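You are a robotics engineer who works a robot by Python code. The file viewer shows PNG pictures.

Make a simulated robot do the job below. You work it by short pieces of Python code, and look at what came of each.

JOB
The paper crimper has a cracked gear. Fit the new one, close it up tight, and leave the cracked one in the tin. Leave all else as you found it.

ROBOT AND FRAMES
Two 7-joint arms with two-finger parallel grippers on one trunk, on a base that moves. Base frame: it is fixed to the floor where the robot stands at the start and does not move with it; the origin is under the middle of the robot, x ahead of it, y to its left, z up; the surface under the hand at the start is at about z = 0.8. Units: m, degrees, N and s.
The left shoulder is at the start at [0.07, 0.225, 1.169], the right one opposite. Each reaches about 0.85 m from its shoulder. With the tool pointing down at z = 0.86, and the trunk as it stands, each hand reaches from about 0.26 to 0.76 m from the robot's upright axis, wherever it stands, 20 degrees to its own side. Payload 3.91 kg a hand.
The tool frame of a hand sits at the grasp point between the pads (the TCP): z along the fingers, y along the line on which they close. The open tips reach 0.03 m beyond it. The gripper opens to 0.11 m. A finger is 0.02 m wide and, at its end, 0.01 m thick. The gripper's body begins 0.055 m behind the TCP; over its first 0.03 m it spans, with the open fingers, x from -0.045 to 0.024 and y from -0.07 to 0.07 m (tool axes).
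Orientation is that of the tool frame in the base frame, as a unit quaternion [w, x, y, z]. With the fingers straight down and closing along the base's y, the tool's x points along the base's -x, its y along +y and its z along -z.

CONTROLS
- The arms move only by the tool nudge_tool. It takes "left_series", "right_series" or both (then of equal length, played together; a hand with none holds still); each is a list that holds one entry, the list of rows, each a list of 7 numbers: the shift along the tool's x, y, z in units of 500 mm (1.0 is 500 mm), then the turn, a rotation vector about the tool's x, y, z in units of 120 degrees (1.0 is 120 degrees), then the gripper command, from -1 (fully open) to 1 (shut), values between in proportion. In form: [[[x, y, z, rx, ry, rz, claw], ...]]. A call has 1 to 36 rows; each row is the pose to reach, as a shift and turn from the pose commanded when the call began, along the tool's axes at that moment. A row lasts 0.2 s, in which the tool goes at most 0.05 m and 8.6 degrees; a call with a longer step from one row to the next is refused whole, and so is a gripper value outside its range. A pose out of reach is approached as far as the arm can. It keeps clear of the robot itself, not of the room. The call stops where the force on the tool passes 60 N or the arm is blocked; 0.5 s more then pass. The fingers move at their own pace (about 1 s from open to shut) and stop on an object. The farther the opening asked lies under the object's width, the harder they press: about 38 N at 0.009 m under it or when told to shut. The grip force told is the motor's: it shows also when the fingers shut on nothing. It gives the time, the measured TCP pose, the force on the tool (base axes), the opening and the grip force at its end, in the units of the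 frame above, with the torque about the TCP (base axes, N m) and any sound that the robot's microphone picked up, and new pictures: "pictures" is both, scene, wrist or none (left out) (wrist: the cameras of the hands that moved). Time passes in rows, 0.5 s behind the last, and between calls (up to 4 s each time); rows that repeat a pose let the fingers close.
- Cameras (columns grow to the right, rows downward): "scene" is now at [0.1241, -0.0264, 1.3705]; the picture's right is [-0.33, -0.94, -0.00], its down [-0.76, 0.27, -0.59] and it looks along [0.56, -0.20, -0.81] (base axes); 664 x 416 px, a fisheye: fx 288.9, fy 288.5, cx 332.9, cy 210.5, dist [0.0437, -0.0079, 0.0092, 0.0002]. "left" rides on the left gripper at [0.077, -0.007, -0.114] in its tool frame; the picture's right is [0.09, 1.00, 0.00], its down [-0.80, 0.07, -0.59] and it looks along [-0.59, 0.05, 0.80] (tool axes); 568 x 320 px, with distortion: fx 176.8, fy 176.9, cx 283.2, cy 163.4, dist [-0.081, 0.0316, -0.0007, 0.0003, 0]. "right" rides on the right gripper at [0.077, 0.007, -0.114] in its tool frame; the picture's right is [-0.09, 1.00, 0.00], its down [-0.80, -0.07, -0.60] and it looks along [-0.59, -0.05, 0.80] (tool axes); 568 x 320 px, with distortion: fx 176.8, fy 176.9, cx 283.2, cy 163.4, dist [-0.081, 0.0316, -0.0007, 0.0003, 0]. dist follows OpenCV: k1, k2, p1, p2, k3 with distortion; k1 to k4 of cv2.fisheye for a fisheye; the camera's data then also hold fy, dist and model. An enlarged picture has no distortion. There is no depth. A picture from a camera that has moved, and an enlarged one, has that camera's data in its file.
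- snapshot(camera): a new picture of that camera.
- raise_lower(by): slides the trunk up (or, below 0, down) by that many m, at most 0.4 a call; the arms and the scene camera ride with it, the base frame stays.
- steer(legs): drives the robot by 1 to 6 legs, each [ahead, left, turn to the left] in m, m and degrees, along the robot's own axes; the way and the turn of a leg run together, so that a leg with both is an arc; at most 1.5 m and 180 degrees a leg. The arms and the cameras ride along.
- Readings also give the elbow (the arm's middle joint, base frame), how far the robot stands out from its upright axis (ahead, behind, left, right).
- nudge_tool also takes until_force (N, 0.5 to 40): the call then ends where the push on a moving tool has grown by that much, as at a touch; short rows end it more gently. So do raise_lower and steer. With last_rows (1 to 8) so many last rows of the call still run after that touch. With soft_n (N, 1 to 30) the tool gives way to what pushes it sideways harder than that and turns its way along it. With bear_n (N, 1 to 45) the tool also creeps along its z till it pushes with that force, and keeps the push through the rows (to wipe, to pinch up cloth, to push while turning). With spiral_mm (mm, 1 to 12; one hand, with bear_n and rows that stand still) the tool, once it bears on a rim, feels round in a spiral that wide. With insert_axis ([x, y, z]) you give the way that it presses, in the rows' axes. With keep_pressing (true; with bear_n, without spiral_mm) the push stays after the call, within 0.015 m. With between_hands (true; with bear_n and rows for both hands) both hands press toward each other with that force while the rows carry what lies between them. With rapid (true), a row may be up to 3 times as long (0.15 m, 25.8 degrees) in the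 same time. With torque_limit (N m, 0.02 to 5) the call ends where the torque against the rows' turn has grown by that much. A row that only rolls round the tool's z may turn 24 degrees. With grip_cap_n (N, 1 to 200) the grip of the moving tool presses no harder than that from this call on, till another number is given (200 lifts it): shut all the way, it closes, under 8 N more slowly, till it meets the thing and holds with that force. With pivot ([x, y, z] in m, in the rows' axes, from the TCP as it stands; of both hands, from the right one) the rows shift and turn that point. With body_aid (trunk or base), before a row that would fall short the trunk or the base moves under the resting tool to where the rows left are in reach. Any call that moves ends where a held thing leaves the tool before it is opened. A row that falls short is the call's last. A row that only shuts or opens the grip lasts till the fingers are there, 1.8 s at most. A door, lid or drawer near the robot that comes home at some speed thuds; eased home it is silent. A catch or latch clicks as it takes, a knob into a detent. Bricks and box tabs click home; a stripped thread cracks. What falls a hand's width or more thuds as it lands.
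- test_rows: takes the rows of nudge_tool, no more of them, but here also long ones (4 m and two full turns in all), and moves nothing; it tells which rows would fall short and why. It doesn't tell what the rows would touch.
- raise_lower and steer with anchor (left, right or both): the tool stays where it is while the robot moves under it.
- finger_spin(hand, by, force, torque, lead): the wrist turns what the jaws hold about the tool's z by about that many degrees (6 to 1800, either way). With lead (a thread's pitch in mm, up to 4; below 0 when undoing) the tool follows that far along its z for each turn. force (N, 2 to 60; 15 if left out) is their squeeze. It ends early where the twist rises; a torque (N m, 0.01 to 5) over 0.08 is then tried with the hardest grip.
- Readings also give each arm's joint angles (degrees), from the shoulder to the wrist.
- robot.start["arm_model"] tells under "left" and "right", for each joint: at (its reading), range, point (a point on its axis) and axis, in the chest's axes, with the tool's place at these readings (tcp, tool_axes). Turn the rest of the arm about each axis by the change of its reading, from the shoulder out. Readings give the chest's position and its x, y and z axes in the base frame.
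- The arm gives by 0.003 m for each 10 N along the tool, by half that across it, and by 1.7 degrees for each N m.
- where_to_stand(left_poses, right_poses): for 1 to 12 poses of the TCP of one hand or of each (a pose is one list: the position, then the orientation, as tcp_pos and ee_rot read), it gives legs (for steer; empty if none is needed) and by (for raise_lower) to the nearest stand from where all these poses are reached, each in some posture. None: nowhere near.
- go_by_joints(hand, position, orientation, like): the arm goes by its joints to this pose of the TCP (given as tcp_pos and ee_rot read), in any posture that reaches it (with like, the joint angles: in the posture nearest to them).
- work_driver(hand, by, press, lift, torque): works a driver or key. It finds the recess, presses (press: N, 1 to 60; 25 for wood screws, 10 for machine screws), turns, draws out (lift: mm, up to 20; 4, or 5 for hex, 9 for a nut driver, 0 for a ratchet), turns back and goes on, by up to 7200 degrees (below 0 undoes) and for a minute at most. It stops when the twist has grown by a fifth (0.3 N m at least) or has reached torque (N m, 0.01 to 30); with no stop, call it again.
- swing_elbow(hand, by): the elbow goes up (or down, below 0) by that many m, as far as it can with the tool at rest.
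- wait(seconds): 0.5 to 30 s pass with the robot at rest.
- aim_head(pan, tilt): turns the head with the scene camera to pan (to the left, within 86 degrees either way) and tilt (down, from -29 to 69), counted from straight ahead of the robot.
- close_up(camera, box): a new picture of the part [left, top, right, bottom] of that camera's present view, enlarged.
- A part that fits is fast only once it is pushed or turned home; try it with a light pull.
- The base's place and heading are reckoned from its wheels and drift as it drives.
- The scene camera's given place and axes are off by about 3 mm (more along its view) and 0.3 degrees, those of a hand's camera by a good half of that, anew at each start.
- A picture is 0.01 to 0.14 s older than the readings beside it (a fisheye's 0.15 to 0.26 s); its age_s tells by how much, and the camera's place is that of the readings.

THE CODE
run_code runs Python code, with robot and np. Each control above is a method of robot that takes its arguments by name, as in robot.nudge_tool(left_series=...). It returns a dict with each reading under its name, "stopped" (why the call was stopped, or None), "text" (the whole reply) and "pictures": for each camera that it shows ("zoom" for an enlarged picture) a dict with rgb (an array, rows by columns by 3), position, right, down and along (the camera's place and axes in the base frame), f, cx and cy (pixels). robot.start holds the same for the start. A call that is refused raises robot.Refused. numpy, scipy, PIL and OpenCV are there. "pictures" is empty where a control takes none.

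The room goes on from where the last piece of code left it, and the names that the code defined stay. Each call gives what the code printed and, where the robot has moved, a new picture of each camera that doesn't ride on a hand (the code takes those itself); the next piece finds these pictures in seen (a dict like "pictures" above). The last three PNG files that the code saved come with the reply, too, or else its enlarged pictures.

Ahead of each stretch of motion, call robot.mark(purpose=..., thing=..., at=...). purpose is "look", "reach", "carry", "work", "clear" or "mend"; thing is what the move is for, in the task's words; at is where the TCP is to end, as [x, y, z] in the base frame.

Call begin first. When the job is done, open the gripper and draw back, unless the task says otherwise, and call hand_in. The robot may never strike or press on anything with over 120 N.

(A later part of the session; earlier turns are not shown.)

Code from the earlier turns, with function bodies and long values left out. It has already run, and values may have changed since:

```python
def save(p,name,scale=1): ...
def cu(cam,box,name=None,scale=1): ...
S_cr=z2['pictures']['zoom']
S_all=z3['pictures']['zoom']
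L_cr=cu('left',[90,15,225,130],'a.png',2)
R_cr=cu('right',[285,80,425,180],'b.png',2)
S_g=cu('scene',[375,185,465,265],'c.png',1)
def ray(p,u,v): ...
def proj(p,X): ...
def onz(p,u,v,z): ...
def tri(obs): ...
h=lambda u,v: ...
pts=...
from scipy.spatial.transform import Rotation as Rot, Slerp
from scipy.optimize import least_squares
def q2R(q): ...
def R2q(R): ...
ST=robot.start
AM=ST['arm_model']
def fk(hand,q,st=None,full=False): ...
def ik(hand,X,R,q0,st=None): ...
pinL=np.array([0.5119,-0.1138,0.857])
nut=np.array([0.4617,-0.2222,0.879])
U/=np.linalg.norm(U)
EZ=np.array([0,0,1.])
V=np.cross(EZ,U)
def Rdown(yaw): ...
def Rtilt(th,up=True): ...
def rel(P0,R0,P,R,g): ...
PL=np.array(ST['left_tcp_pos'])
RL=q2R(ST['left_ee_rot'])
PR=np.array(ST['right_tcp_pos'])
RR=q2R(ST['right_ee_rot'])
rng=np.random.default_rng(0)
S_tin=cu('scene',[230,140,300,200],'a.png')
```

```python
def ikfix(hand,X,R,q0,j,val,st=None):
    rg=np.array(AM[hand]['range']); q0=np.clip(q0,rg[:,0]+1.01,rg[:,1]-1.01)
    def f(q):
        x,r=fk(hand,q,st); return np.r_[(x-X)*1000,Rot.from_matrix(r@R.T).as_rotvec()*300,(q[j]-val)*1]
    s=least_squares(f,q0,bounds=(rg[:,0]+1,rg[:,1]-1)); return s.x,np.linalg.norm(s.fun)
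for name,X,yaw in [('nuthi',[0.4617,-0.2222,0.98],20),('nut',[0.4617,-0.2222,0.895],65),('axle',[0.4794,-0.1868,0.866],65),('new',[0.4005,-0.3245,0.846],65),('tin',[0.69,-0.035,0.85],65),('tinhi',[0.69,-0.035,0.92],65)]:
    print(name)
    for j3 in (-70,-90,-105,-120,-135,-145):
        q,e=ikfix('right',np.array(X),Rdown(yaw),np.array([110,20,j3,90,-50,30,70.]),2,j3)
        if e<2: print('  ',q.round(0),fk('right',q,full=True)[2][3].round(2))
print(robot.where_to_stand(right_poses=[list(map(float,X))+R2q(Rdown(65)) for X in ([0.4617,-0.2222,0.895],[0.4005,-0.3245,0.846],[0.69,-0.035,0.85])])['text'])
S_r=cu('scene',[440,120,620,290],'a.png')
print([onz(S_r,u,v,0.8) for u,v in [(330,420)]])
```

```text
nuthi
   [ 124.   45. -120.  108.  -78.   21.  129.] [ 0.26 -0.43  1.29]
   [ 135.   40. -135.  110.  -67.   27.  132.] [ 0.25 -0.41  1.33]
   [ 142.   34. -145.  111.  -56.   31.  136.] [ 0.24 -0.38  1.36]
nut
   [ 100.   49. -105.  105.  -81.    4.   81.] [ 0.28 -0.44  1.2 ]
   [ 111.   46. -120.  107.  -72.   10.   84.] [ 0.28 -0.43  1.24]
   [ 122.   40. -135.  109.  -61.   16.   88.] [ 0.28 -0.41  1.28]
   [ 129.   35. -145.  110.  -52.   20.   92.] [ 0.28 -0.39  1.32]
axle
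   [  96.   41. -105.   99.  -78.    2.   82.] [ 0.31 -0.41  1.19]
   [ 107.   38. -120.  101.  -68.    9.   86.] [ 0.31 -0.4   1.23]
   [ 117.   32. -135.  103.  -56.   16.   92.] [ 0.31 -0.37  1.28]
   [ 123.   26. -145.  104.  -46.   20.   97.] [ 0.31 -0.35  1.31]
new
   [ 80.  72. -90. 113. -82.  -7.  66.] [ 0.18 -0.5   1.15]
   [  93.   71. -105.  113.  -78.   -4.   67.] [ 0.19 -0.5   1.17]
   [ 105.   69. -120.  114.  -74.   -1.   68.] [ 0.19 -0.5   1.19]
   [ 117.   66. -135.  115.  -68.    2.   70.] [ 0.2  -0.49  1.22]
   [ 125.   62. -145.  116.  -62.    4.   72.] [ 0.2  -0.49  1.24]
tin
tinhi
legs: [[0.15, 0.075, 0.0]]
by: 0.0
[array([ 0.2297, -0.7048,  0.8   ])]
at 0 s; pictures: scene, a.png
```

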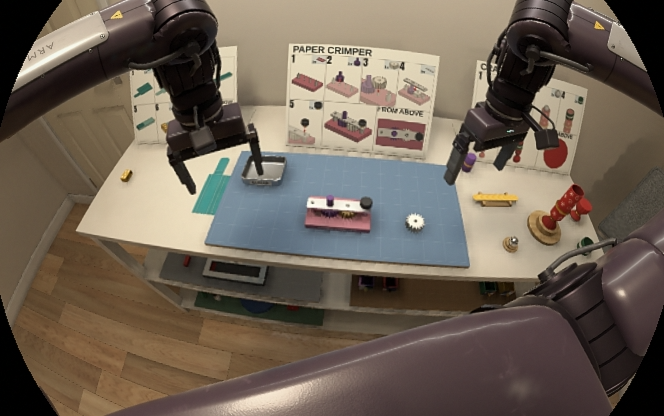

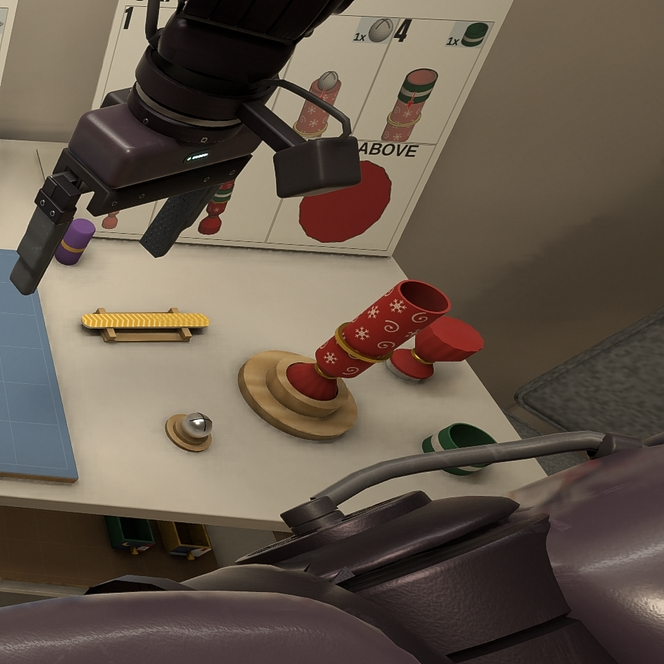

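```python
qh,e=ikfix('right',np.array([0.4617,-0.2222,0.975]),Rdown(35),np.array([110,20,-130,90,-50,30,70.]),2,-130);print(qh,e)
q0=np.array(ST['right_joint angles'])
for s in np.linspace(0,1,9):
    X,R,P=fk('right',q0+(qh-q0)*s,full=True);print(round(s,2),X,R[:,2].round(2),P[3].round(2))
def Rlean(yaw,lean,head):
    ax=np.array([np.sin(np.radians(head)),-np.cos(np.radians(head)),0])
    return Rot.from_rotvec(ax*np.radians(lean)).as_matrix()@Rdown(yaw)
print(Rlean(20,15,17)[:,2])
for lean in (5,10,15,20,25):
  for zz in (0.825,0.87):
    R=Rlean(20,lean,17);X=np.array([0.685,-0.04,zz])-0.022*R[:,2]
    for j3 in (-90,-120,-135):
        q,e=ikfix('right',X,R,np.array([90,0,j3,40,-20,30,70.]),2,j3)
        print(lean,zz,q.round(0),round(e,1))
```

```text
[ 130.7126   41.9594 -130.      109.2844  -70.5063   24.0382  115.9915] 1.7703880857777004e-13
0.0 [ 0.3487 -0.3701  1.0621] [ 0.  0. -1.] [ 0.08 -0.48  1.33]
0.12 [ 0.3491 -0.3784  1.0374] [ 0.06  0.19 -0.98] [ 0.05 -0.51  1.28]
0.25 [ 0.361  -0.3563  1.0085] [ 0.08  0.37 -0.92] [ 0.06 -0.52  1.22]
0.38 [ 0.3803 -0.3107  0.9861] [ 0.06  0.51 -0.86] [ 0.08 -0.53  1.18]
0.5 [ 0.3985 -0.2545  0.9736] [ 0.    0.57 -0.82] [ 0.13 -0.52  1.16]
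0.62 [ 0.4106 -0.2037  0.9669] [-0.07  0.55 -0.83] [ 0.18 -0.5   1.16]
0.75 [ 0.4198 -0.1745  0.9613] [-0.11  0.44 -0.89] [ 0.23 -0.48  1.19]
0.88 [ 0.4351 -0.179   0.9595] [-0.09  0.25 -0.96] [ 0.25 -0.45  1.25]
1.0 [ 0.4617 -0.2222  0.975 ] [-0.  0. -1.] [ 0.25 -0.41  1.31]
[ 0.2475  0.0757 -0.9659]
5 0.825 [ 84. -13. -91.   7. -76.  -1.  90.] 26.0
5 0.825 [  87.  -14. -127.   15.  -68.   32.  109.] 19.9
5 0.825 [  89.  -15. -142.   18.  -59.   44.  120.] 13.2
5 0.87 [ 89. -13. -92.   8. -81.   1.  91.] 23.8
5 0.87 [  92.  -14. -126.   17.  -72.   34.  108.] 17.6
5 0.87 [  94.  -15. -141.   20.  -63.   47.  118.] 10.9
10 0.825 [ 84. -13. -90.   7. -73.  -2.  89.] 7.7
10 0.825 [  86.  -14. -121.   13.  -67.   25.  106.] 2.6
10 0.825 [  92.  -10. -135.   28.  -56.   34.  123.] 0.0
10 0.87 [ 88. -13. -90.   7. -78.  -1.  90.] 5.2
10 0.87 [  91.  -14. -120.   14.  -72.   27.  105.] 0.0
10 0.87 [  99.   -9. -135.   35.  -57.   37.  125.] 0.0
15 0.825 [ 83.  -1. -90.  31. -69.  -7. 100.] 0.0
15 0.825 [  92.   -2. -120.   40.  -58.   16.  120.] 0.0
15 0.825 [  98.   -3. -135.   46.  -46.   26.  133.] 0.0
15 0.87 [ 88.   1. -90.  34. -74.  -5. 103.] 0.0
15 0.87 [  98.   -0. -120.   44.  -60.   19.  122.] 0.0
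15 0.87 [ 104.   -2. -135.   50.  -48.   28.  134.] 0.0
20 0.825 [ 82.   7. -90.  45. -65. -12. 105.] 0.0
20 0.825 [  94.    4. -120.   52.  -52.    9.  125.] 0.0
20 0.825 [ 100.    1. -135.   56.  -41.   18.  137.] 0.0
20 0.87 [ 87.   8. -90.  48. -69. -10. 108.] 0.0
20 0.87 [ 100.    5. -120.   55.  -54.   12.  127.] 0.0
20 0.87 [ 106.    2. -135.   59.  -42.   21.  139.] 0.0
25 0.825 [ 81.  13. -90.  55. -60. -16. 108.] 0.0
25 0.825 [  95.    9. -120.   60.  -47.    3.  128.] 0.0
25 0.825 [ 102.    4. -135.   63.  -37.   10.  140.] 0.0
25 0.87 [ 86.  13. -90.  58. -64. -14. 111.] 0.0
25 0.87 [ 101.    9. -120.   63.  -49.    5.  130.] 0.0
25 0.87 [ 108.    5. -135.   66.  -38.   13.  141.] 0.0
at 0 s; pictures: none, as the robot has not moved
```

```python
PICS=[]  # (name, cam, picture, state)
cur={k:v for k,v in ST.items() if k not in('pictures','arm_model')}
def keep(name,cam,p): PICS.append((name,cam,p,dict(cur))); return p
keep('S_cr','scene',S_cr);keep('S_g','scene',S_g);keep('S_all','scene',S_all);keep('S_tin','scene',S_tin);keep('L_cr','left',L_cr);keep('R_cr','right',R_cr)
L_w=keep('L_w','left',cu('left',[120,10,350,150]));R_w=keep('R_w','right',cu('right',[225,20,510,190]));R_g=keep('R_g','right',cu('right',[262,82,356,135]))
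def upd(r,show=True):
    for k,v in r.items():
        if k!='pictures': cur[k]=v
    if show: print(r['text'])
    return r
robot.mark(purpose='reach',thing='thumb nut of the paper crimper',at=[0.4617,-0.2222,0.893])
CMD={'left':(PL.copy(),RL.copy()),'right':(np.array([0.4617,-0.2222,0.972]),Rdown(35))}
r=upd(robot.go_by_joints(hand='right',position=[0.4617,-0.2222,0.972],orientation=R2q(Rdown(35)),like=[float(a) for a in qh]))
save(robot.snapshot(camera='right')['pictures']['right'],'a.png',2)
```

```text
clock: 5.5
left_tcp_pos: [0.4834, 0.0428, 1.0521]
left_ee_rot: [0.0, 0.0, 1.0, 0.001]
left_contact_force: [0.0, 0.9, -0.6]
left_ft_torque: [0.01, -0.01, 0.04]
left_grip_width: 0.11
left_grip_force: 0.1
left_joint angles: [123.3, 15.9, -106.4, 90.2, -83.6, 31.7, 161.4]
left_elbow: [0.3196, 0.2878, 1.3257]
right_tcp_pos: [0.4603, -0.2217, 0.972]
right_ee_rot: [-0.001, -0.3, 0.954, 0.002]
right_contact_force: [-0.5, 0.3, 0.7]
right_ft_torque: [0.01, 0.02, 0.0]
right_grip_width: 0.1101
right_grip_force: 0.0
right_joint angles: [132.3, 41.9, -131.6, 110.6, -69.2, 24.5, 116.9]
right_elbow: [0.2493, -0.4126, 1.3167]
trunk travel left (down, up): [-0.664, 0.276]
robot x, y, heading: [-0.0018, -0.0011, 0.2]
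stands out: [0.532, 0.265, 0.357, 0.494]
chest position: [0.0053, -0.0015, 1.167]
chest axes: [[1.0, 0.0, -0.0043], [0.0, 1.0, 0.0008], [0.0043, -0.0008, 1.0]]
head pan, tilt: [-19.4, 53.6]
at 6 s; pictures: scene, a.png
```

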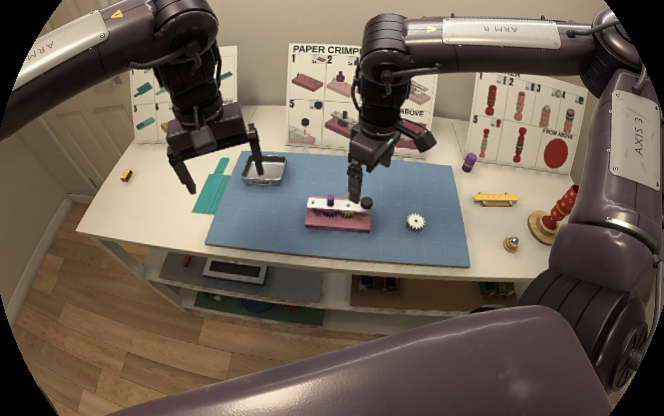

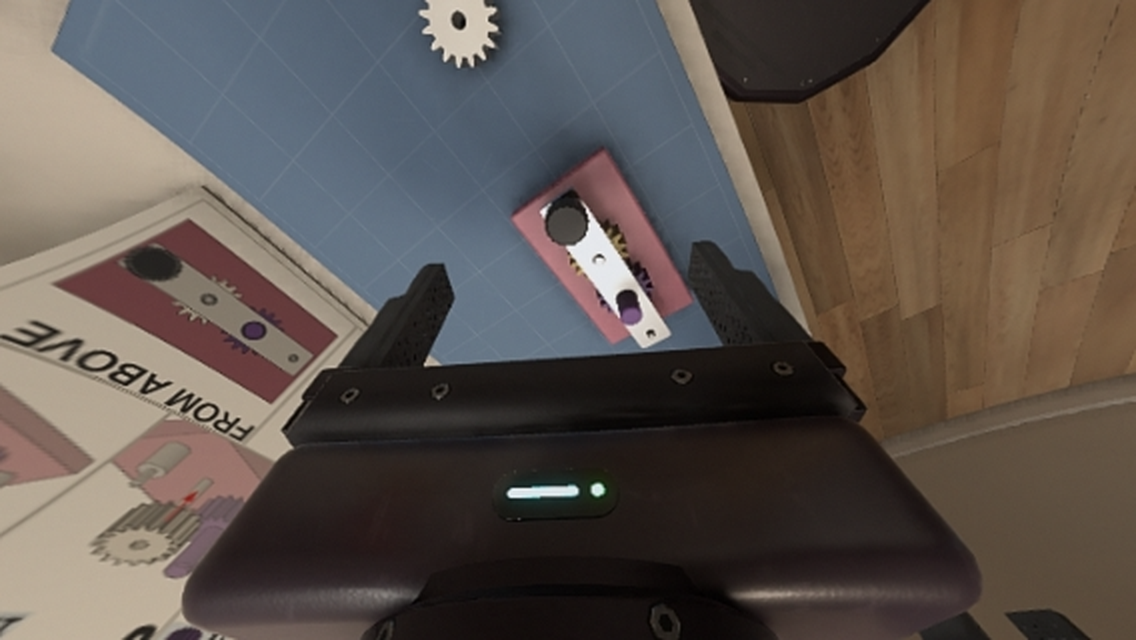

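```python
R2=keep('R2','right',cu('right',[235,70,375,180],'a.png',2))
R2w=keep('R2w','right',cu('right',[90,0,400,180],'c.png',2))
R2n=keep('R2n','right',cu('right',[250,90,344,143],'b.png',2))
R2p=keep('R2p','right',cu('right',[262,124,356,177]))
from scipy.interpolate import PchipInterpolator
def gcmd(w): return float(np.clip(1-2*w/0.11,-1,1))
GR={'left':-1.0,'right':-1.0}
def meas(hand): return np.array(cur[hand+'_tcp_pos']),q2R(cur[hand+'_ee_rot'])
def plan(hand,wps,step=0.035,rstep=7.5,n=None,ease=True):
    """wps: list of (P,R,g). smooth path through them; returns list of (P,R,g)"""
    P0,R0=CMD[hand]; Ps=[P0]+[np.array(w[0],float) for w in wps]; Rs=[R0]+[w[1] for w in wps]; gs=[GR[hand]]+[w[2] for w in wps]
    d=[max(np.linalg.norm(Ps[i+1]-Ps[i])/step,np.degrees(Rot.from_matrix(Rs[i].T@Rs[i+1]).magnitude())/rstep,0.3) for i in range(len(wps))]
    s=np.r_[0,np.cumsum(d)]
    fp=PchipInterpolator(s,np.array(Ps)); fr=Slerp(s,Rot.from_matrix(np.array(Rs)))
    N=n or int(np.ceil(s[-1]))+(2 if ease else 0)
    while True:
        w=np.ones(N)
        if ease and N>=4: w[0]=0.45;w[1]=0.85;w[-2]=min(w[-2],0.7);w[-1]=0.3
        t=np.clip(np.cumsum(w)/w.sum()*s[-1],0,s[-1])
        out=[(fp(x),fr(x).as_matrix(),float(np.interp(x,s,gs))) for x in t]
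        al=[(P0,R0,0)]+out
        if all(np.linalg.norm(al[i+1][0]-al[i][0])<0.049 and np.degrees(Rot.from_matrix(al[i][1].T@al[i+1][1]).magnitude())<max(8.5,rstep+1) for i in range(N)): return out
        N+=1
def rows(hand,pl): return [[rel(*CMD[hand],P,R,g) for P,R,g in pl]]
def brief(hands=('left','right')):
    print('t',cur['clock'],'stopped:',cur['stopped'],'|',[l for l in cur['text'].split('\n') if not any(l.startswith(a) for a in('clock','left_','right_','trunk','robot x','stands','chest','head'))])
    for hd in hands:
        P,R=meas(hd)
        print(' ',hd,P,'err mm',((P-CMD[hd][0])*1000).round(1),'deg',np.degrees(Rot.from_matrix(R@CMD[hd][1].T).as_rotvec()).round(2),'F',cur[hd+'_contact_force'],'T',cur[hd+'_ft_torque'],'w',cur[hd+'_grip_width'],cur[hd+'_grip_force'],'q',cur[hd+'_joint angles'])
def run(left=None,right=None,test=False,**kw):
    a={}
    if left and right:
        n=max(len(left),len(right)); left=left+[left[-1]]*(n-len(left)); right=right+[right[-1]]*(n-len(right))
    if left: a['left_series']=rows('left',left)
    if right: a['right_series']=rows('right',right)
    if test:
        t=robot.test_rows(**a)['text'];print(len(left or right),t);return t
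    r=upd(robot.nudge_tool(**a,**kw),False)
    for hd,pl in(('left',left),('right',right)):
        if pl: CMD[hd]=(np.array(pl[-1][0]),pl[-1][1]);GR[hd]=pl[-1][2]
    brief()
    return r
RLg=Rtilt(35,False)
tipL=np.array([0.5119,-0.1138,0.847])+0.008*U
PLg=tipL-0.03*RLg[:,2]; PLpre=PLg+0.04*EZ-0.015*U
plL=plan('left',[(np.array([0.52,-0.01,1.0]),Slerp([0,1],Rot.from_matrix([RL,RLg]))(0.6).as_matrix(),gcmd(0.07)),(PLpre,RLg,gcmd(0.05))])
run(left=plL,test=True);print(PLg,PLpre)
```

```text
18 every row is in reach
[ 0.5158 -0.1054  0.8716] [ 0.5221 -0.0918  0.9116]
at 6 s; pictures: scene, a.png, c.png, b.png
```

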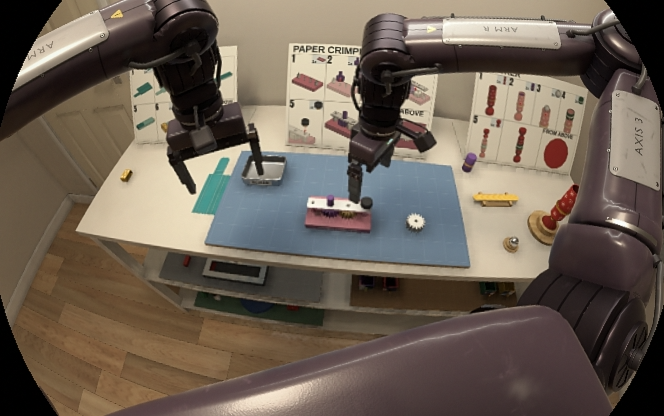

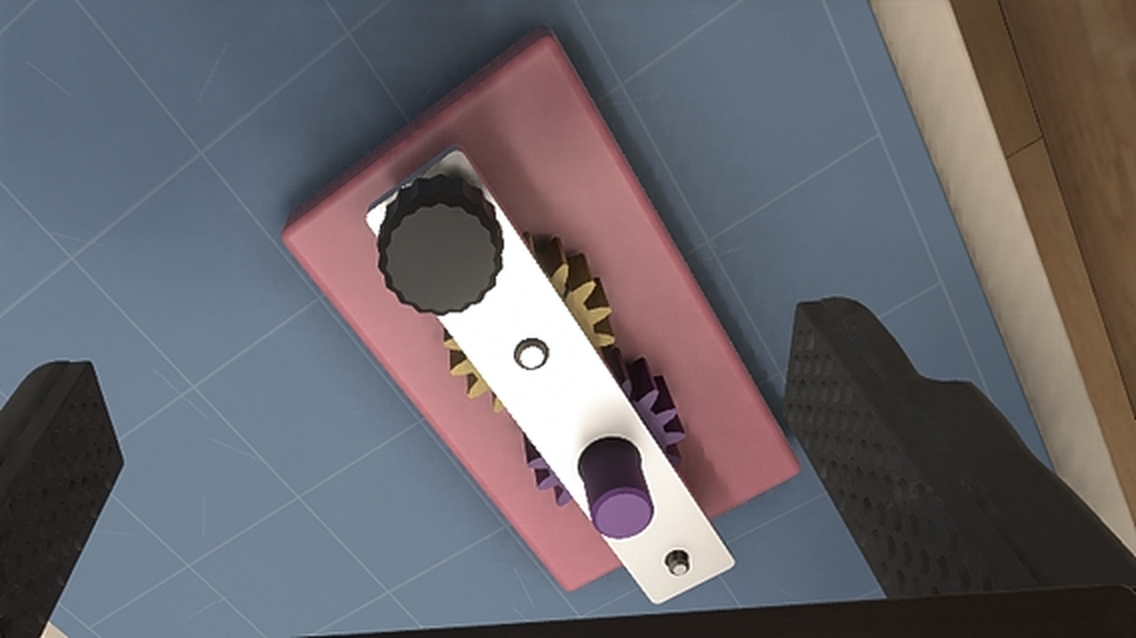

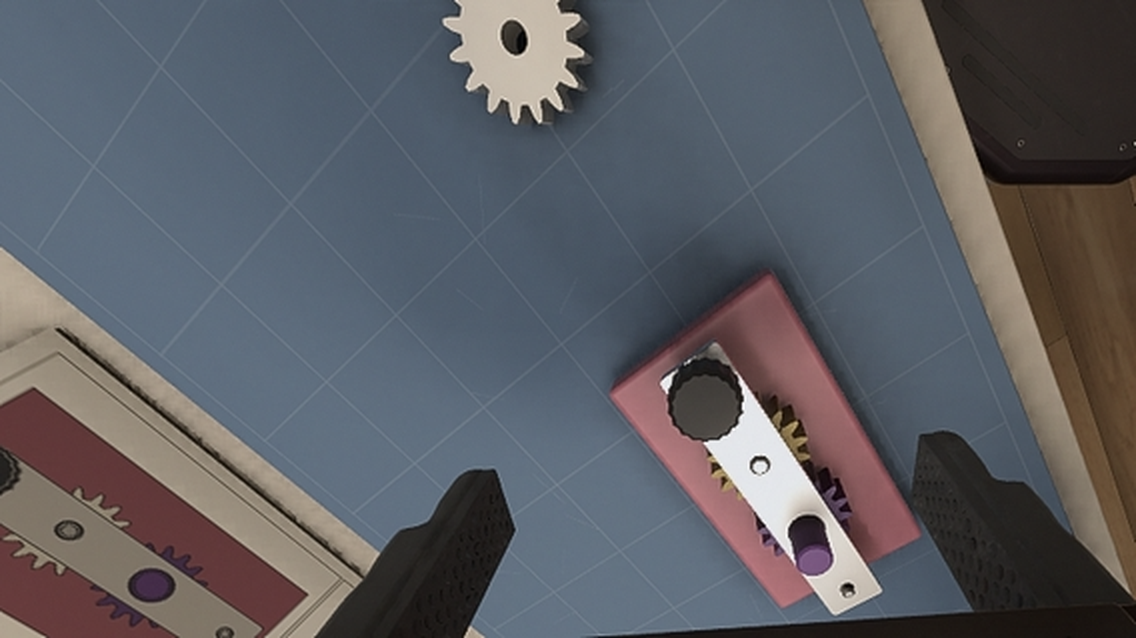

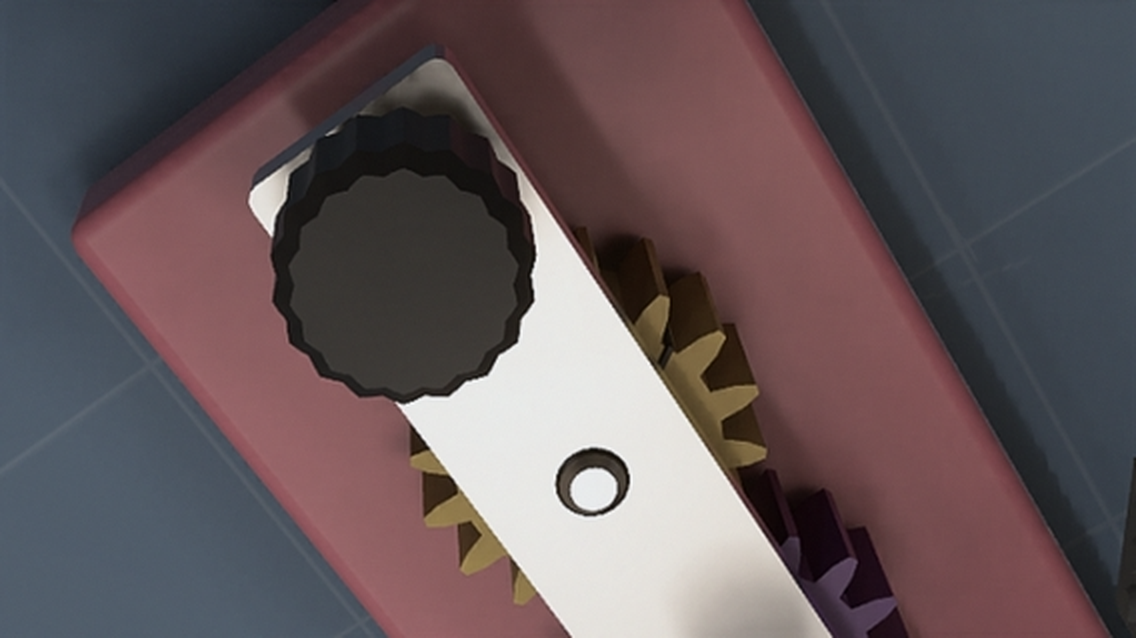

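```python
robot.mark(purpose='reach',thing='top plate of the paper crimper',at=[float(a) for a in PLg])
run(left=plL)
save(robot.snapshot(camera='left')['pictures']['left'],'a.png',2)
L2=keep('L2','left',cu('left',[220,85,350,175],'b.png',2))
L2w=keep('L2w','left',cu('left',[120,0,450,180]))
S2=keep('S2','scene',cu('scene',[230,90,450,270],'c.png',1.5))
```

```text
t 10.1 stopped: None | ["left joints allow a turn about the tool's z of: [260.0, -140.0]"]
  left [ 0.5207 -0.0907  0.9147] err mm [-1.4  1.1  3.1] deg [0.23 0.12 0.13] F [-0.4, 0.5, -0.1] T [0.02, -0.01, -0.05] w 0.0502 0.1 q [107.4, 6.5, -126.9, 74.6, -24.9, 46.2, 65.9]
  right [ 0.4603 -0.2217  0.9722] err mm [-1.4  0.5  0.2] deg [ 0.18  0.18 -0.09] F [0.8, 0.5, -0.9] T [-0.02, -0.04, 0.02] w 0.1101 0.1 q [132.4, 41.9, -131.6, 110.7, -69.3, 24.5, 117.0]
at 10 s; pictures: scene, a.png, b.png, c.png
```

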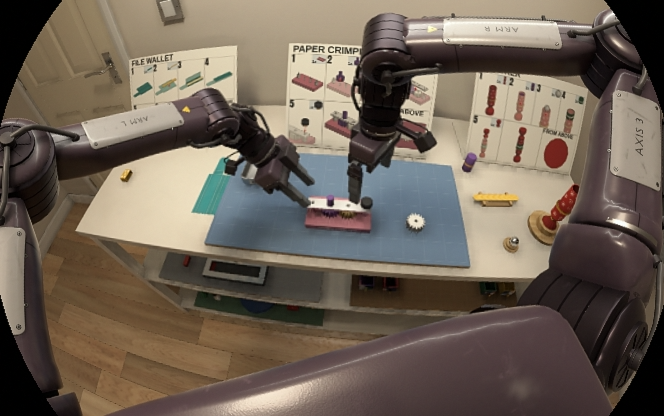

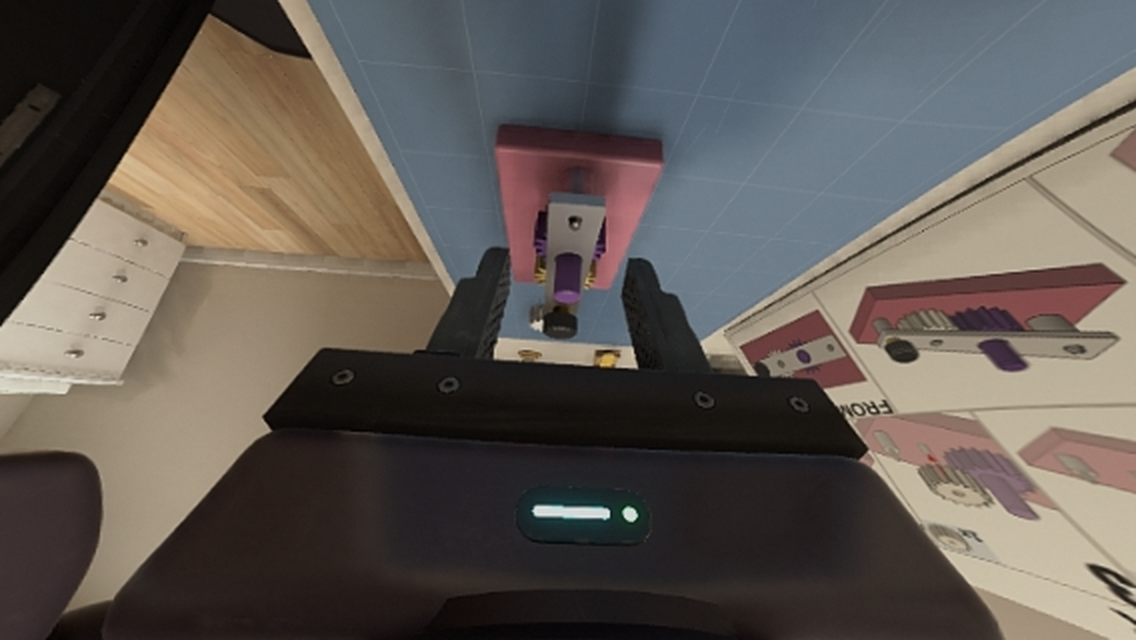

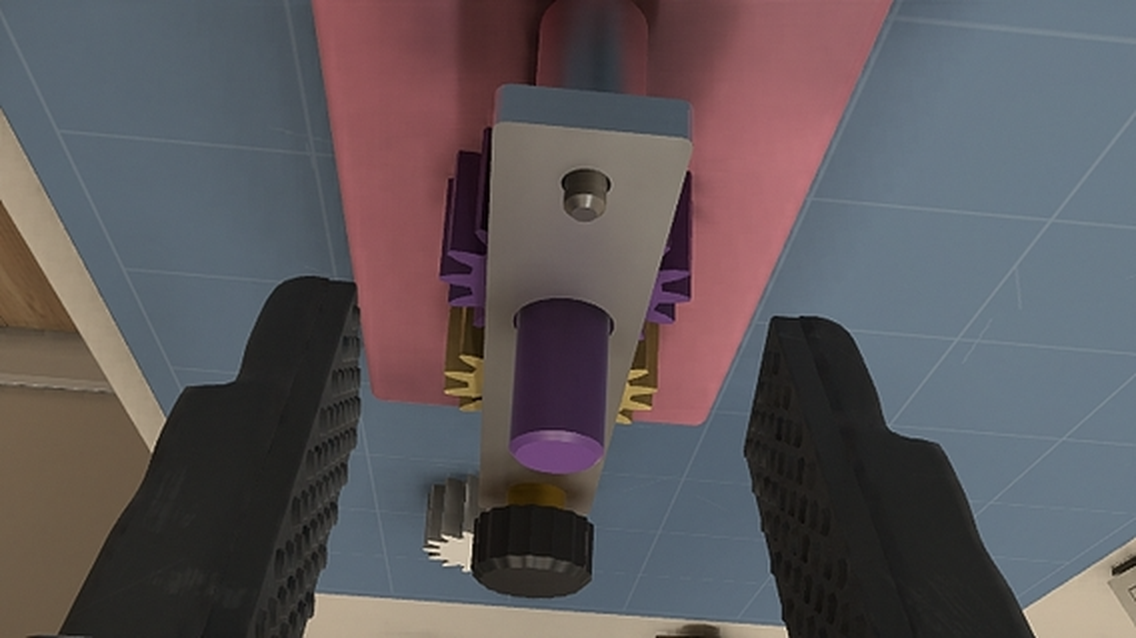

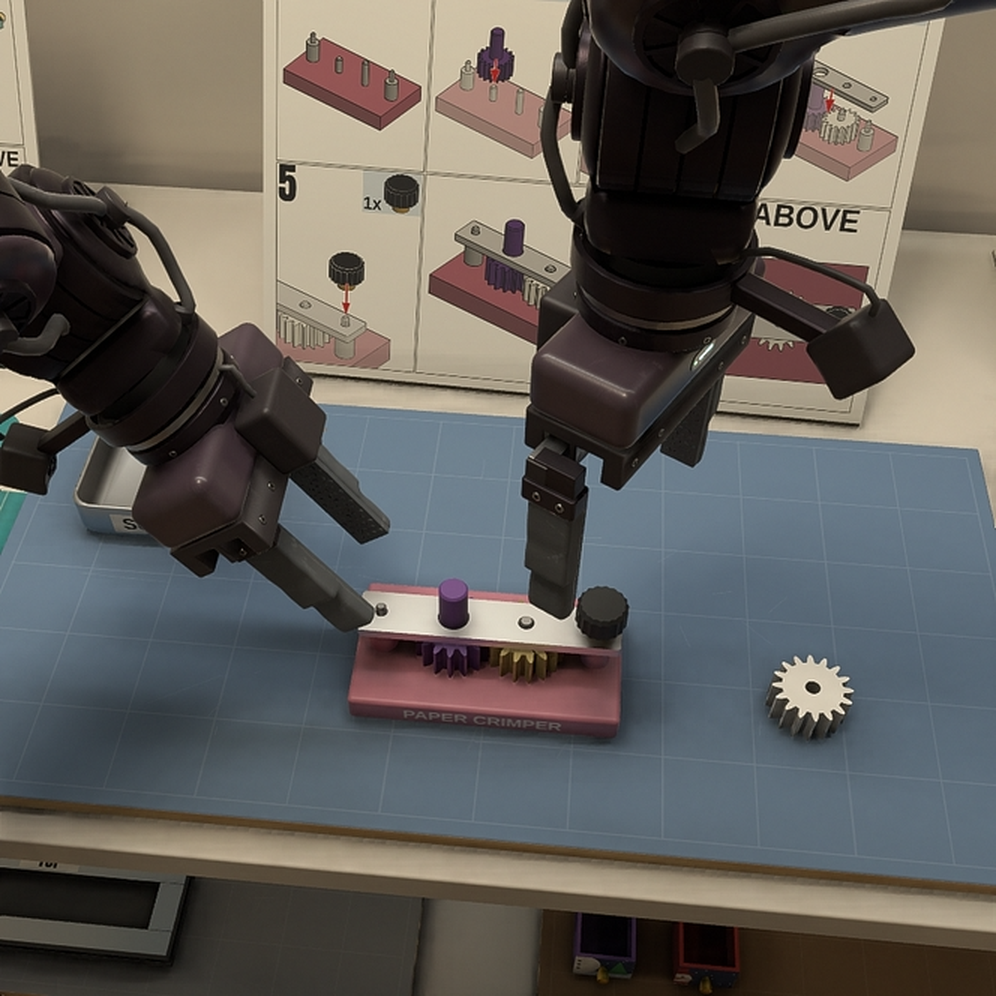

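```python
from scipy.ndimage import map_coordinates, gaussian_filter
CAL={'left':np.zeros(6),'right':np.zeros(6),'scene':np.zeros(6)}
def corr(p,c):
    B=np.c_[p['right'],p['down'],p['along']]; u,_,vt=np.linalg.svd(B);B=u@vt
    B2=B@Rot.from_rotvec(np.radians(c[3:])).as_matrix()
    q=dict(p);q['position']=p['position']+B@c[:3]/1000;q['right'],q['down'],q['along']=B2.T;return q
MAT=np.array([0.4484,-0.2630,0.812,-25.2,0.05,0.05])
def matax(M):
    a=np.radians(M[3]);return np.array([np.cos(a),np.sin(a),0]),np.array([-np.sin(a),np.cos(a),0])
def gridobs(p,c,M,srch=0.005,ds=0.008):
    pc=corr(p,c);rgb=p['rgb'].astype(float);g=gaussian_filter(rgb.mean(2),0.8)
    sm=gaussian_filter(rgb,(1.5,1.5,0))
    ok=((sm[...,2]>sm[...,0]*1.12)&(sm[...,1]>sm[...,0]*1.05)&(sm[...,2]>sm[...,1])).astype(float)
    e=matax(M);H,W=g.shape;obs=[]
    off=np.linspace(-srch,srch,41);al=np.linspace(-ds/2,ds/2,15)
    for ax in(0,1):
        for k in (range(-1,6) if ax==0 else range(-3,8)):
            for t in np.arange(-0.2 if ax==0 else -0.09,0.40 if ax==0 else 0.24,ds):
                X=M[:3]+e[ax]*k*M[4+ax]+e[1-ax]*t
                if (X-pc['position'])@pc['along']<0.03: continue
                uv=proj(pc,X)
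                if not(3<uv[0]<W-3 and 3<uv[1]<H-3): continue
                G=proj(pc,X+off[:,None,None]*e[ax]+al[None,:,None]*e[1-ax])
                if map_coordinates(ok,[G[...,1],G[...,0]],order=0,cval=0).min()<1: continue
                pxmm=np.linalg.norm(G[-1,7]-G[0,7])/(2000*srch)
                if pxmm<0.6: continue
                pr=map_coordinates(g,[G[...,1],G[...,0]],order=1).mean(1)
                pr=pr-np.polyval(np.polyfit(off,pr,1),off);pr-=np.median(pr);i=pr.argmax()
                if pr[i]<3 or i<5 or i>35: continue
                lo=i;hi=i
                while lo>0 and pr[lo-1]>pr[i]*.4: lo-=1
                while hi<40 and pr[hi+1]>pr[i]*.4: hi+=1
                w=pr[lo:hi+1]-pr[i]*.4;o=(off[lo:hi+1]*w).sum()/w.sum()
                obs.append((ax,k,*proj(pc,X+o*e[ax])))
    return np.array(obs).reshape(-1,4)
def gridres(pc,ob,M):
    d=pc['along']+np.outer((ob[:,2]-pc['cx'])/pc['f'],pc['right'])+np.outer((ob[:,3]-pc['cy'])/pc['f'],pc['down'])
    X=pc['position']+d*((M[2]-pc['position'][2])/d[:,2])[:,None]-M[:3]
    e=np.array(matax(M));ax=ob[:,0].astype(int)
    return ((X*e[ax]).sum(1)-ob[:,1]*M[4+ax])*1000
PD={n:(c,p,s) for n,c,p,s in PICS}
use=['S_cr','S_g','S_all','S_tin','L_cr','L_w','R_cr','R_w','R2','R2w','L2','L2w']
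PT={
'pinL':[('S_cr',151.5,259.5),('L_cr',*h(769,488)),('R_cr',*h(883,489)),('R2',*h(679,568)),('L2',*h(585,213))],
'purple':[('S_cr',267,234),('L_cr',*h(602,437)),('R2',*h(623,515)),('L2',*h(556,455))],
'axle':[('S_cr',384,283),('L_cr',*h(502,350)),('R2',*h(532,355.5))],
'nut':[('S_cr',505,260),('L_cr',*h(288,283)),('R2',*h(440,257)),('L2',*h(531,581))],
'gear':[('S_g',283,299),('R_cr',*h(265,207)),('R2w',*h(513.5,37))]}
def BA(use,PT,GO):
    global MAT
    cams=list(CAL);grp=sorted({(PD[n][0],PD[n][2]['clock']) for n in use});pn=list(PT)
    x0=np.r_[np.concatenate([CAL[c] for c in cams]),MAT,np.zeros(6*len(grp)),np.concatenate([tri([(PD[n][1],u,v) for n,u,v in PT[k]])[0] for k in pn])]
    def f(x,rep=False):
        C=x[:18].reshape(3,6);M=x[18:24];G=x[24:24+6*len(grp)].reshape(-1,6);P=x[24+6*len(grp):].reshape(-1,3)
        r=[(C/np.array([[1.2]*3+[.15]*3,[1.2]*3+[.15]*3,[2.5,2.5,4]+[.3]*3])).ravel(),(G/np.array([.15]*3+[.03]*3)).ravel()]
        pcs={n:corr(PD[n][1],C[cams.index(PD[n][0])]+G[grp.index((PD[n][0],PD[n][2]['clock']))]) for n in use}
        for n in use:
            if len(GO[n]):
                e=gridres(pcs[n],GO[n],M);r.append(np.sign(e)*np.sqrt(np.log1p((e/0.4)**2)))
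                if rep: print(n,len(e),'mad',np.median(abs(e)).round(3))
        for i,k in enumerate(pn):
            e=np.array([(proj(pcs[n],P[i])-[u,v]) for n,u,v in PT[k]]);r.append(e.ravel()/1.0)
            if rep: print(k,P[i],e.round(1).tolist())
        if rep: print(C,M,G,sep='\n')
        return np.concatenate(r)
    s=least_squares(f,x0,x_scale='jac');f(s.x,True)
    for i,c in enumerate(cams): CAL[c]=s.x[6*i:6*i+6]
    MAT=s.x[18:24];return dict(zip(pn,s.x[24+6*len(grp):].reshape(-1,3)))
GO={n:gridobs(PD[n][1],CAL[PD[n][0]],MAT,0.009) for n in use}
for n in use:
    e=gridres(PD[n][1],GO[n],MAT);print(n,len(e),[np.median(e[GO[n][:,0]==a]).round(1) for a in(0,1)])
W=BA(use,PT,GO)
GO={n:gridobs(PD[n][1],CAL[PD[n][0]],MAT,0.004) for n in use}
W=BA(use,PT,GO)
```

```text
S_cr 208 [np.float64(-5.0), np.float64(1.8)]
S_g 201 [np.float64(-4.0), np.float64(2.8)]
S_all 454 [np.float64(-4.0), np.float64(2.2)]
S_tin 65 [np.float64(-5.4), np.float64(0.2)]
L_cr 183 [np.float64(-4.6), np.float64(2.4)]
L_w 170 [np.float64(-5.1), np.float64(2.9)]
R_cr 170 [np.float64(-6.6), np.float64(3.5)]
R_w 104 [np.float64(-6.4), np.float64(3.3)]
R2 80 [np.float64(-6.3), np.float64(2.7)]
R2w 214 [np.float64(-5.6), np.float64(3.0)]
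numpy/_core/fromnumeric.py:3860: RuntimeWarning: Mean of empty slice.
  return _methods._mean(a, axis=axis, dtype=dtype,
numpy/_core/_methods.py:144: RuntimeWarning: invalid value encountered in scalar divide
  ret = ret.dtype.type(ret / rcount)
L2 62 [np.float64(-2.9), np.float64(nan)]
L2w 60 [np.float64(-5.2), np.float64(nan)]
S_cr 208 mad 0.095
S_g 201 mad 0.095
S_all 454 mad 0.108
S_tin 65 mad 0.159
L_cr 183 mad 0.027
L_w 170 mad 0.048
R_cr 170 mad 0.093
R_w 104 mad 0.199
R2 80 mad 0.078
R2w 214 mad 0.056
L2 62 mad 0.054
L2w 60 mad 0.093
pinL [ 0.5148 -0.1118  0.8616] [[-0.2, 0.1], [-0.0, -0.6], [0.0, 0.6], [-0.4, 0.0], [-0.1, -0.0]]
purple [ 0.4977 -0.1479  0.8814] [[-0.4, -0.8], [-0.3, 0.3], [-0.4, -0.7], [-0.7, -0.4]]
axle [ 0.4811 -0.1841  0.8588] [[-0.5, 0.2], [-0.4, -0.4], [-0.6, 0.3]]
nut [ 0.4641 -0.2202  0.8781] [[0.9, -2.0], [1.4, -1.2], [0.3, -0.2], [-0.7, -0.6]]
gear [ 0.4047 -0.3244  0.8327] [[-0.3, -0.3], [-0.4, -0.3], [0.3, -0.2]]
[[-0.1943  1.4234  3.9603  0.0377 -0.0567  0.1142]
 [ 0.1294  2.8374  0.3003 -0.0953  0.0226  0.002 ]
 [-1.387   0.2056 -3.1352  0.0353 -0.1653 -0.1241]]
[  0.4471  -0.2566   0.8123 -24.8886   0.0498   0.0498]
[[-0.0099 -0.0782  0.1121  0.015   0.044  -0.0225]
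 [ 0.0069  0.1004 -0.0503 -0.0135 -0.0463  0.0271]
 [-0.0947  0.0705 -0.0532 -0.0258  0.0024 -0.0211]
 [ 0.0968 -0.0262  0.0579  0.0219 -0.0015  0.0212]
 [-0.005   0.0007 -0.0044  0.0004 -0.0017 -0.0012]]
S_cr 240 mad 0.1
S_g 212 mad 0.093
S_all 498 mad 0.103
S_tin 92 mad 0.145
L_cr 227 mad 0.027
L_w 273 mad 0.048
R_cr 321 mad 0.05
R_w 193 mad 0.129
R2 123 mad 0.072
R2w 288 mad 0.049
L2 107 mad 0.047
L2w 122 mad 0.052
pinL [ 0.5149 -0.1117  0.8616] [[0.0, -0.2], [-0.3, -0.6], [0.1, 0.7], [-0.3, 0.1], [-0.3, -0.3]]
purple [ 0.4978 -0.1477  0.8813] [[-0.3, -1.0], [-0.4, 0.3], [-0.3, -0.7], [-0.9, -0.6]]
axle [ 0.4813 -0.1839  0.8586] [[-0.5, 0.2], [-0.4, -0.4], [-0.6, 0.2]]
nut [ 0.4643 -0.22    0.8779] [[0.9, -2.1], [1.3, -1.1], [0.4, -0.3], [-0.8, -0.8]]
gear [ 0.405  -0.3242  0.8324] [[-0.3, -0.3], [-0.4, -0.3], [0.2, -0.3]]
[[-0.0485  1.2527  4.3912  0.0286 -0.0581  0.1012]
 [ 0.2302  3.1072  0.7958 -0.0609  0.0421 -0.0142]
 [-1.5349  0.1541 -2.698   0.0265 -0.1767 -0.139 ]]
[  0.4473  -0.2563   0.8121 -24.8705   0.0498   0.0498]
[[ 0.0036 -0.056   0.0787  0.0099  0.0428 -0.0198]
 [-0.0043  0.0756 -0.0101 -0.0087 -0.0452  0.0238]
 [-0.062   0.0868 -0.0758 -0.0251  0.0109 -0.0284]
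 [ 0.0656 -0.0382  0.0882  0.0226 -0.0092  0.0279]
 [-0.0055  0.0006 -0.0038  0.0003 -0.0018 -0.0014]]
at 10 s; pictures: none, as the robot has not moved
```

```python
FR1=keep('FR1','right',cu('right',[165,122,259,175],'a.png',2))
FR2=keep('FR2','right',cu('right',[315,112,409,165],'b.png',2))
FL1=keep('FL1','left',cu('left',[230,118,340,180],'c.png',2))
def toolpt(name,u,v,y,c=None):
    cam,p,s=PD[name];pc=corr(p,CAL[cam] if c is None else c);P=np.array(s[cam+'_tcp_pos']);R=q2R(s[cam+'_ee_rot'])
    o,d=ray(pc,u,v);o=R.T@(o-P);d=R.T@d;return (o+d*(y-o[1])/d[1])*1000
PD={n:(c,p,s) for n,c,p,s in PICS}
for c in (np.zeros(6),None):
    print([toolpt('R2',*h(u,v),y,c).round(1) for u,v,y in[(91,362,-.055),(124,461,-.055),(798,302,.055),(784,408,.055)]])
    print([toolpt('L2',*h(u,v),y,c).round(1) for u,v,y in[(356,282,-.0251),(360,412,-.0251),(772,318,.0251),(744,446,.0251)]])
```

```text
[array([ 11.7, -55. ,  27.4]), array([ -6.7, -55. ,  27.9]), array([10.3, 55. , 32. ]), array([-8.2, 55. , 31.8])]
[array([ 14.4, -25.1,  27.9]), array([ -5.7, -25.1,  31. ]), array([18. , 25.1, 19.7]), array([-0.1, 25.1, 20.3])]
[array([  8.4, -55. ,  26.4]), array([-10. , -55. ,  26.8]), array([ 7.2, 55. , 30.5]), array([-11.2,  55. ,  30.3])]
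[array([ 10.4, -25.1,  32.1]), array([ -9.8, -25.1,  34.8]), array([14.7, 25.1, 21.8]), array([-3.4, 25.1, 22.5])]
at 10 s; pictures: a.png, b.png, c.png
```

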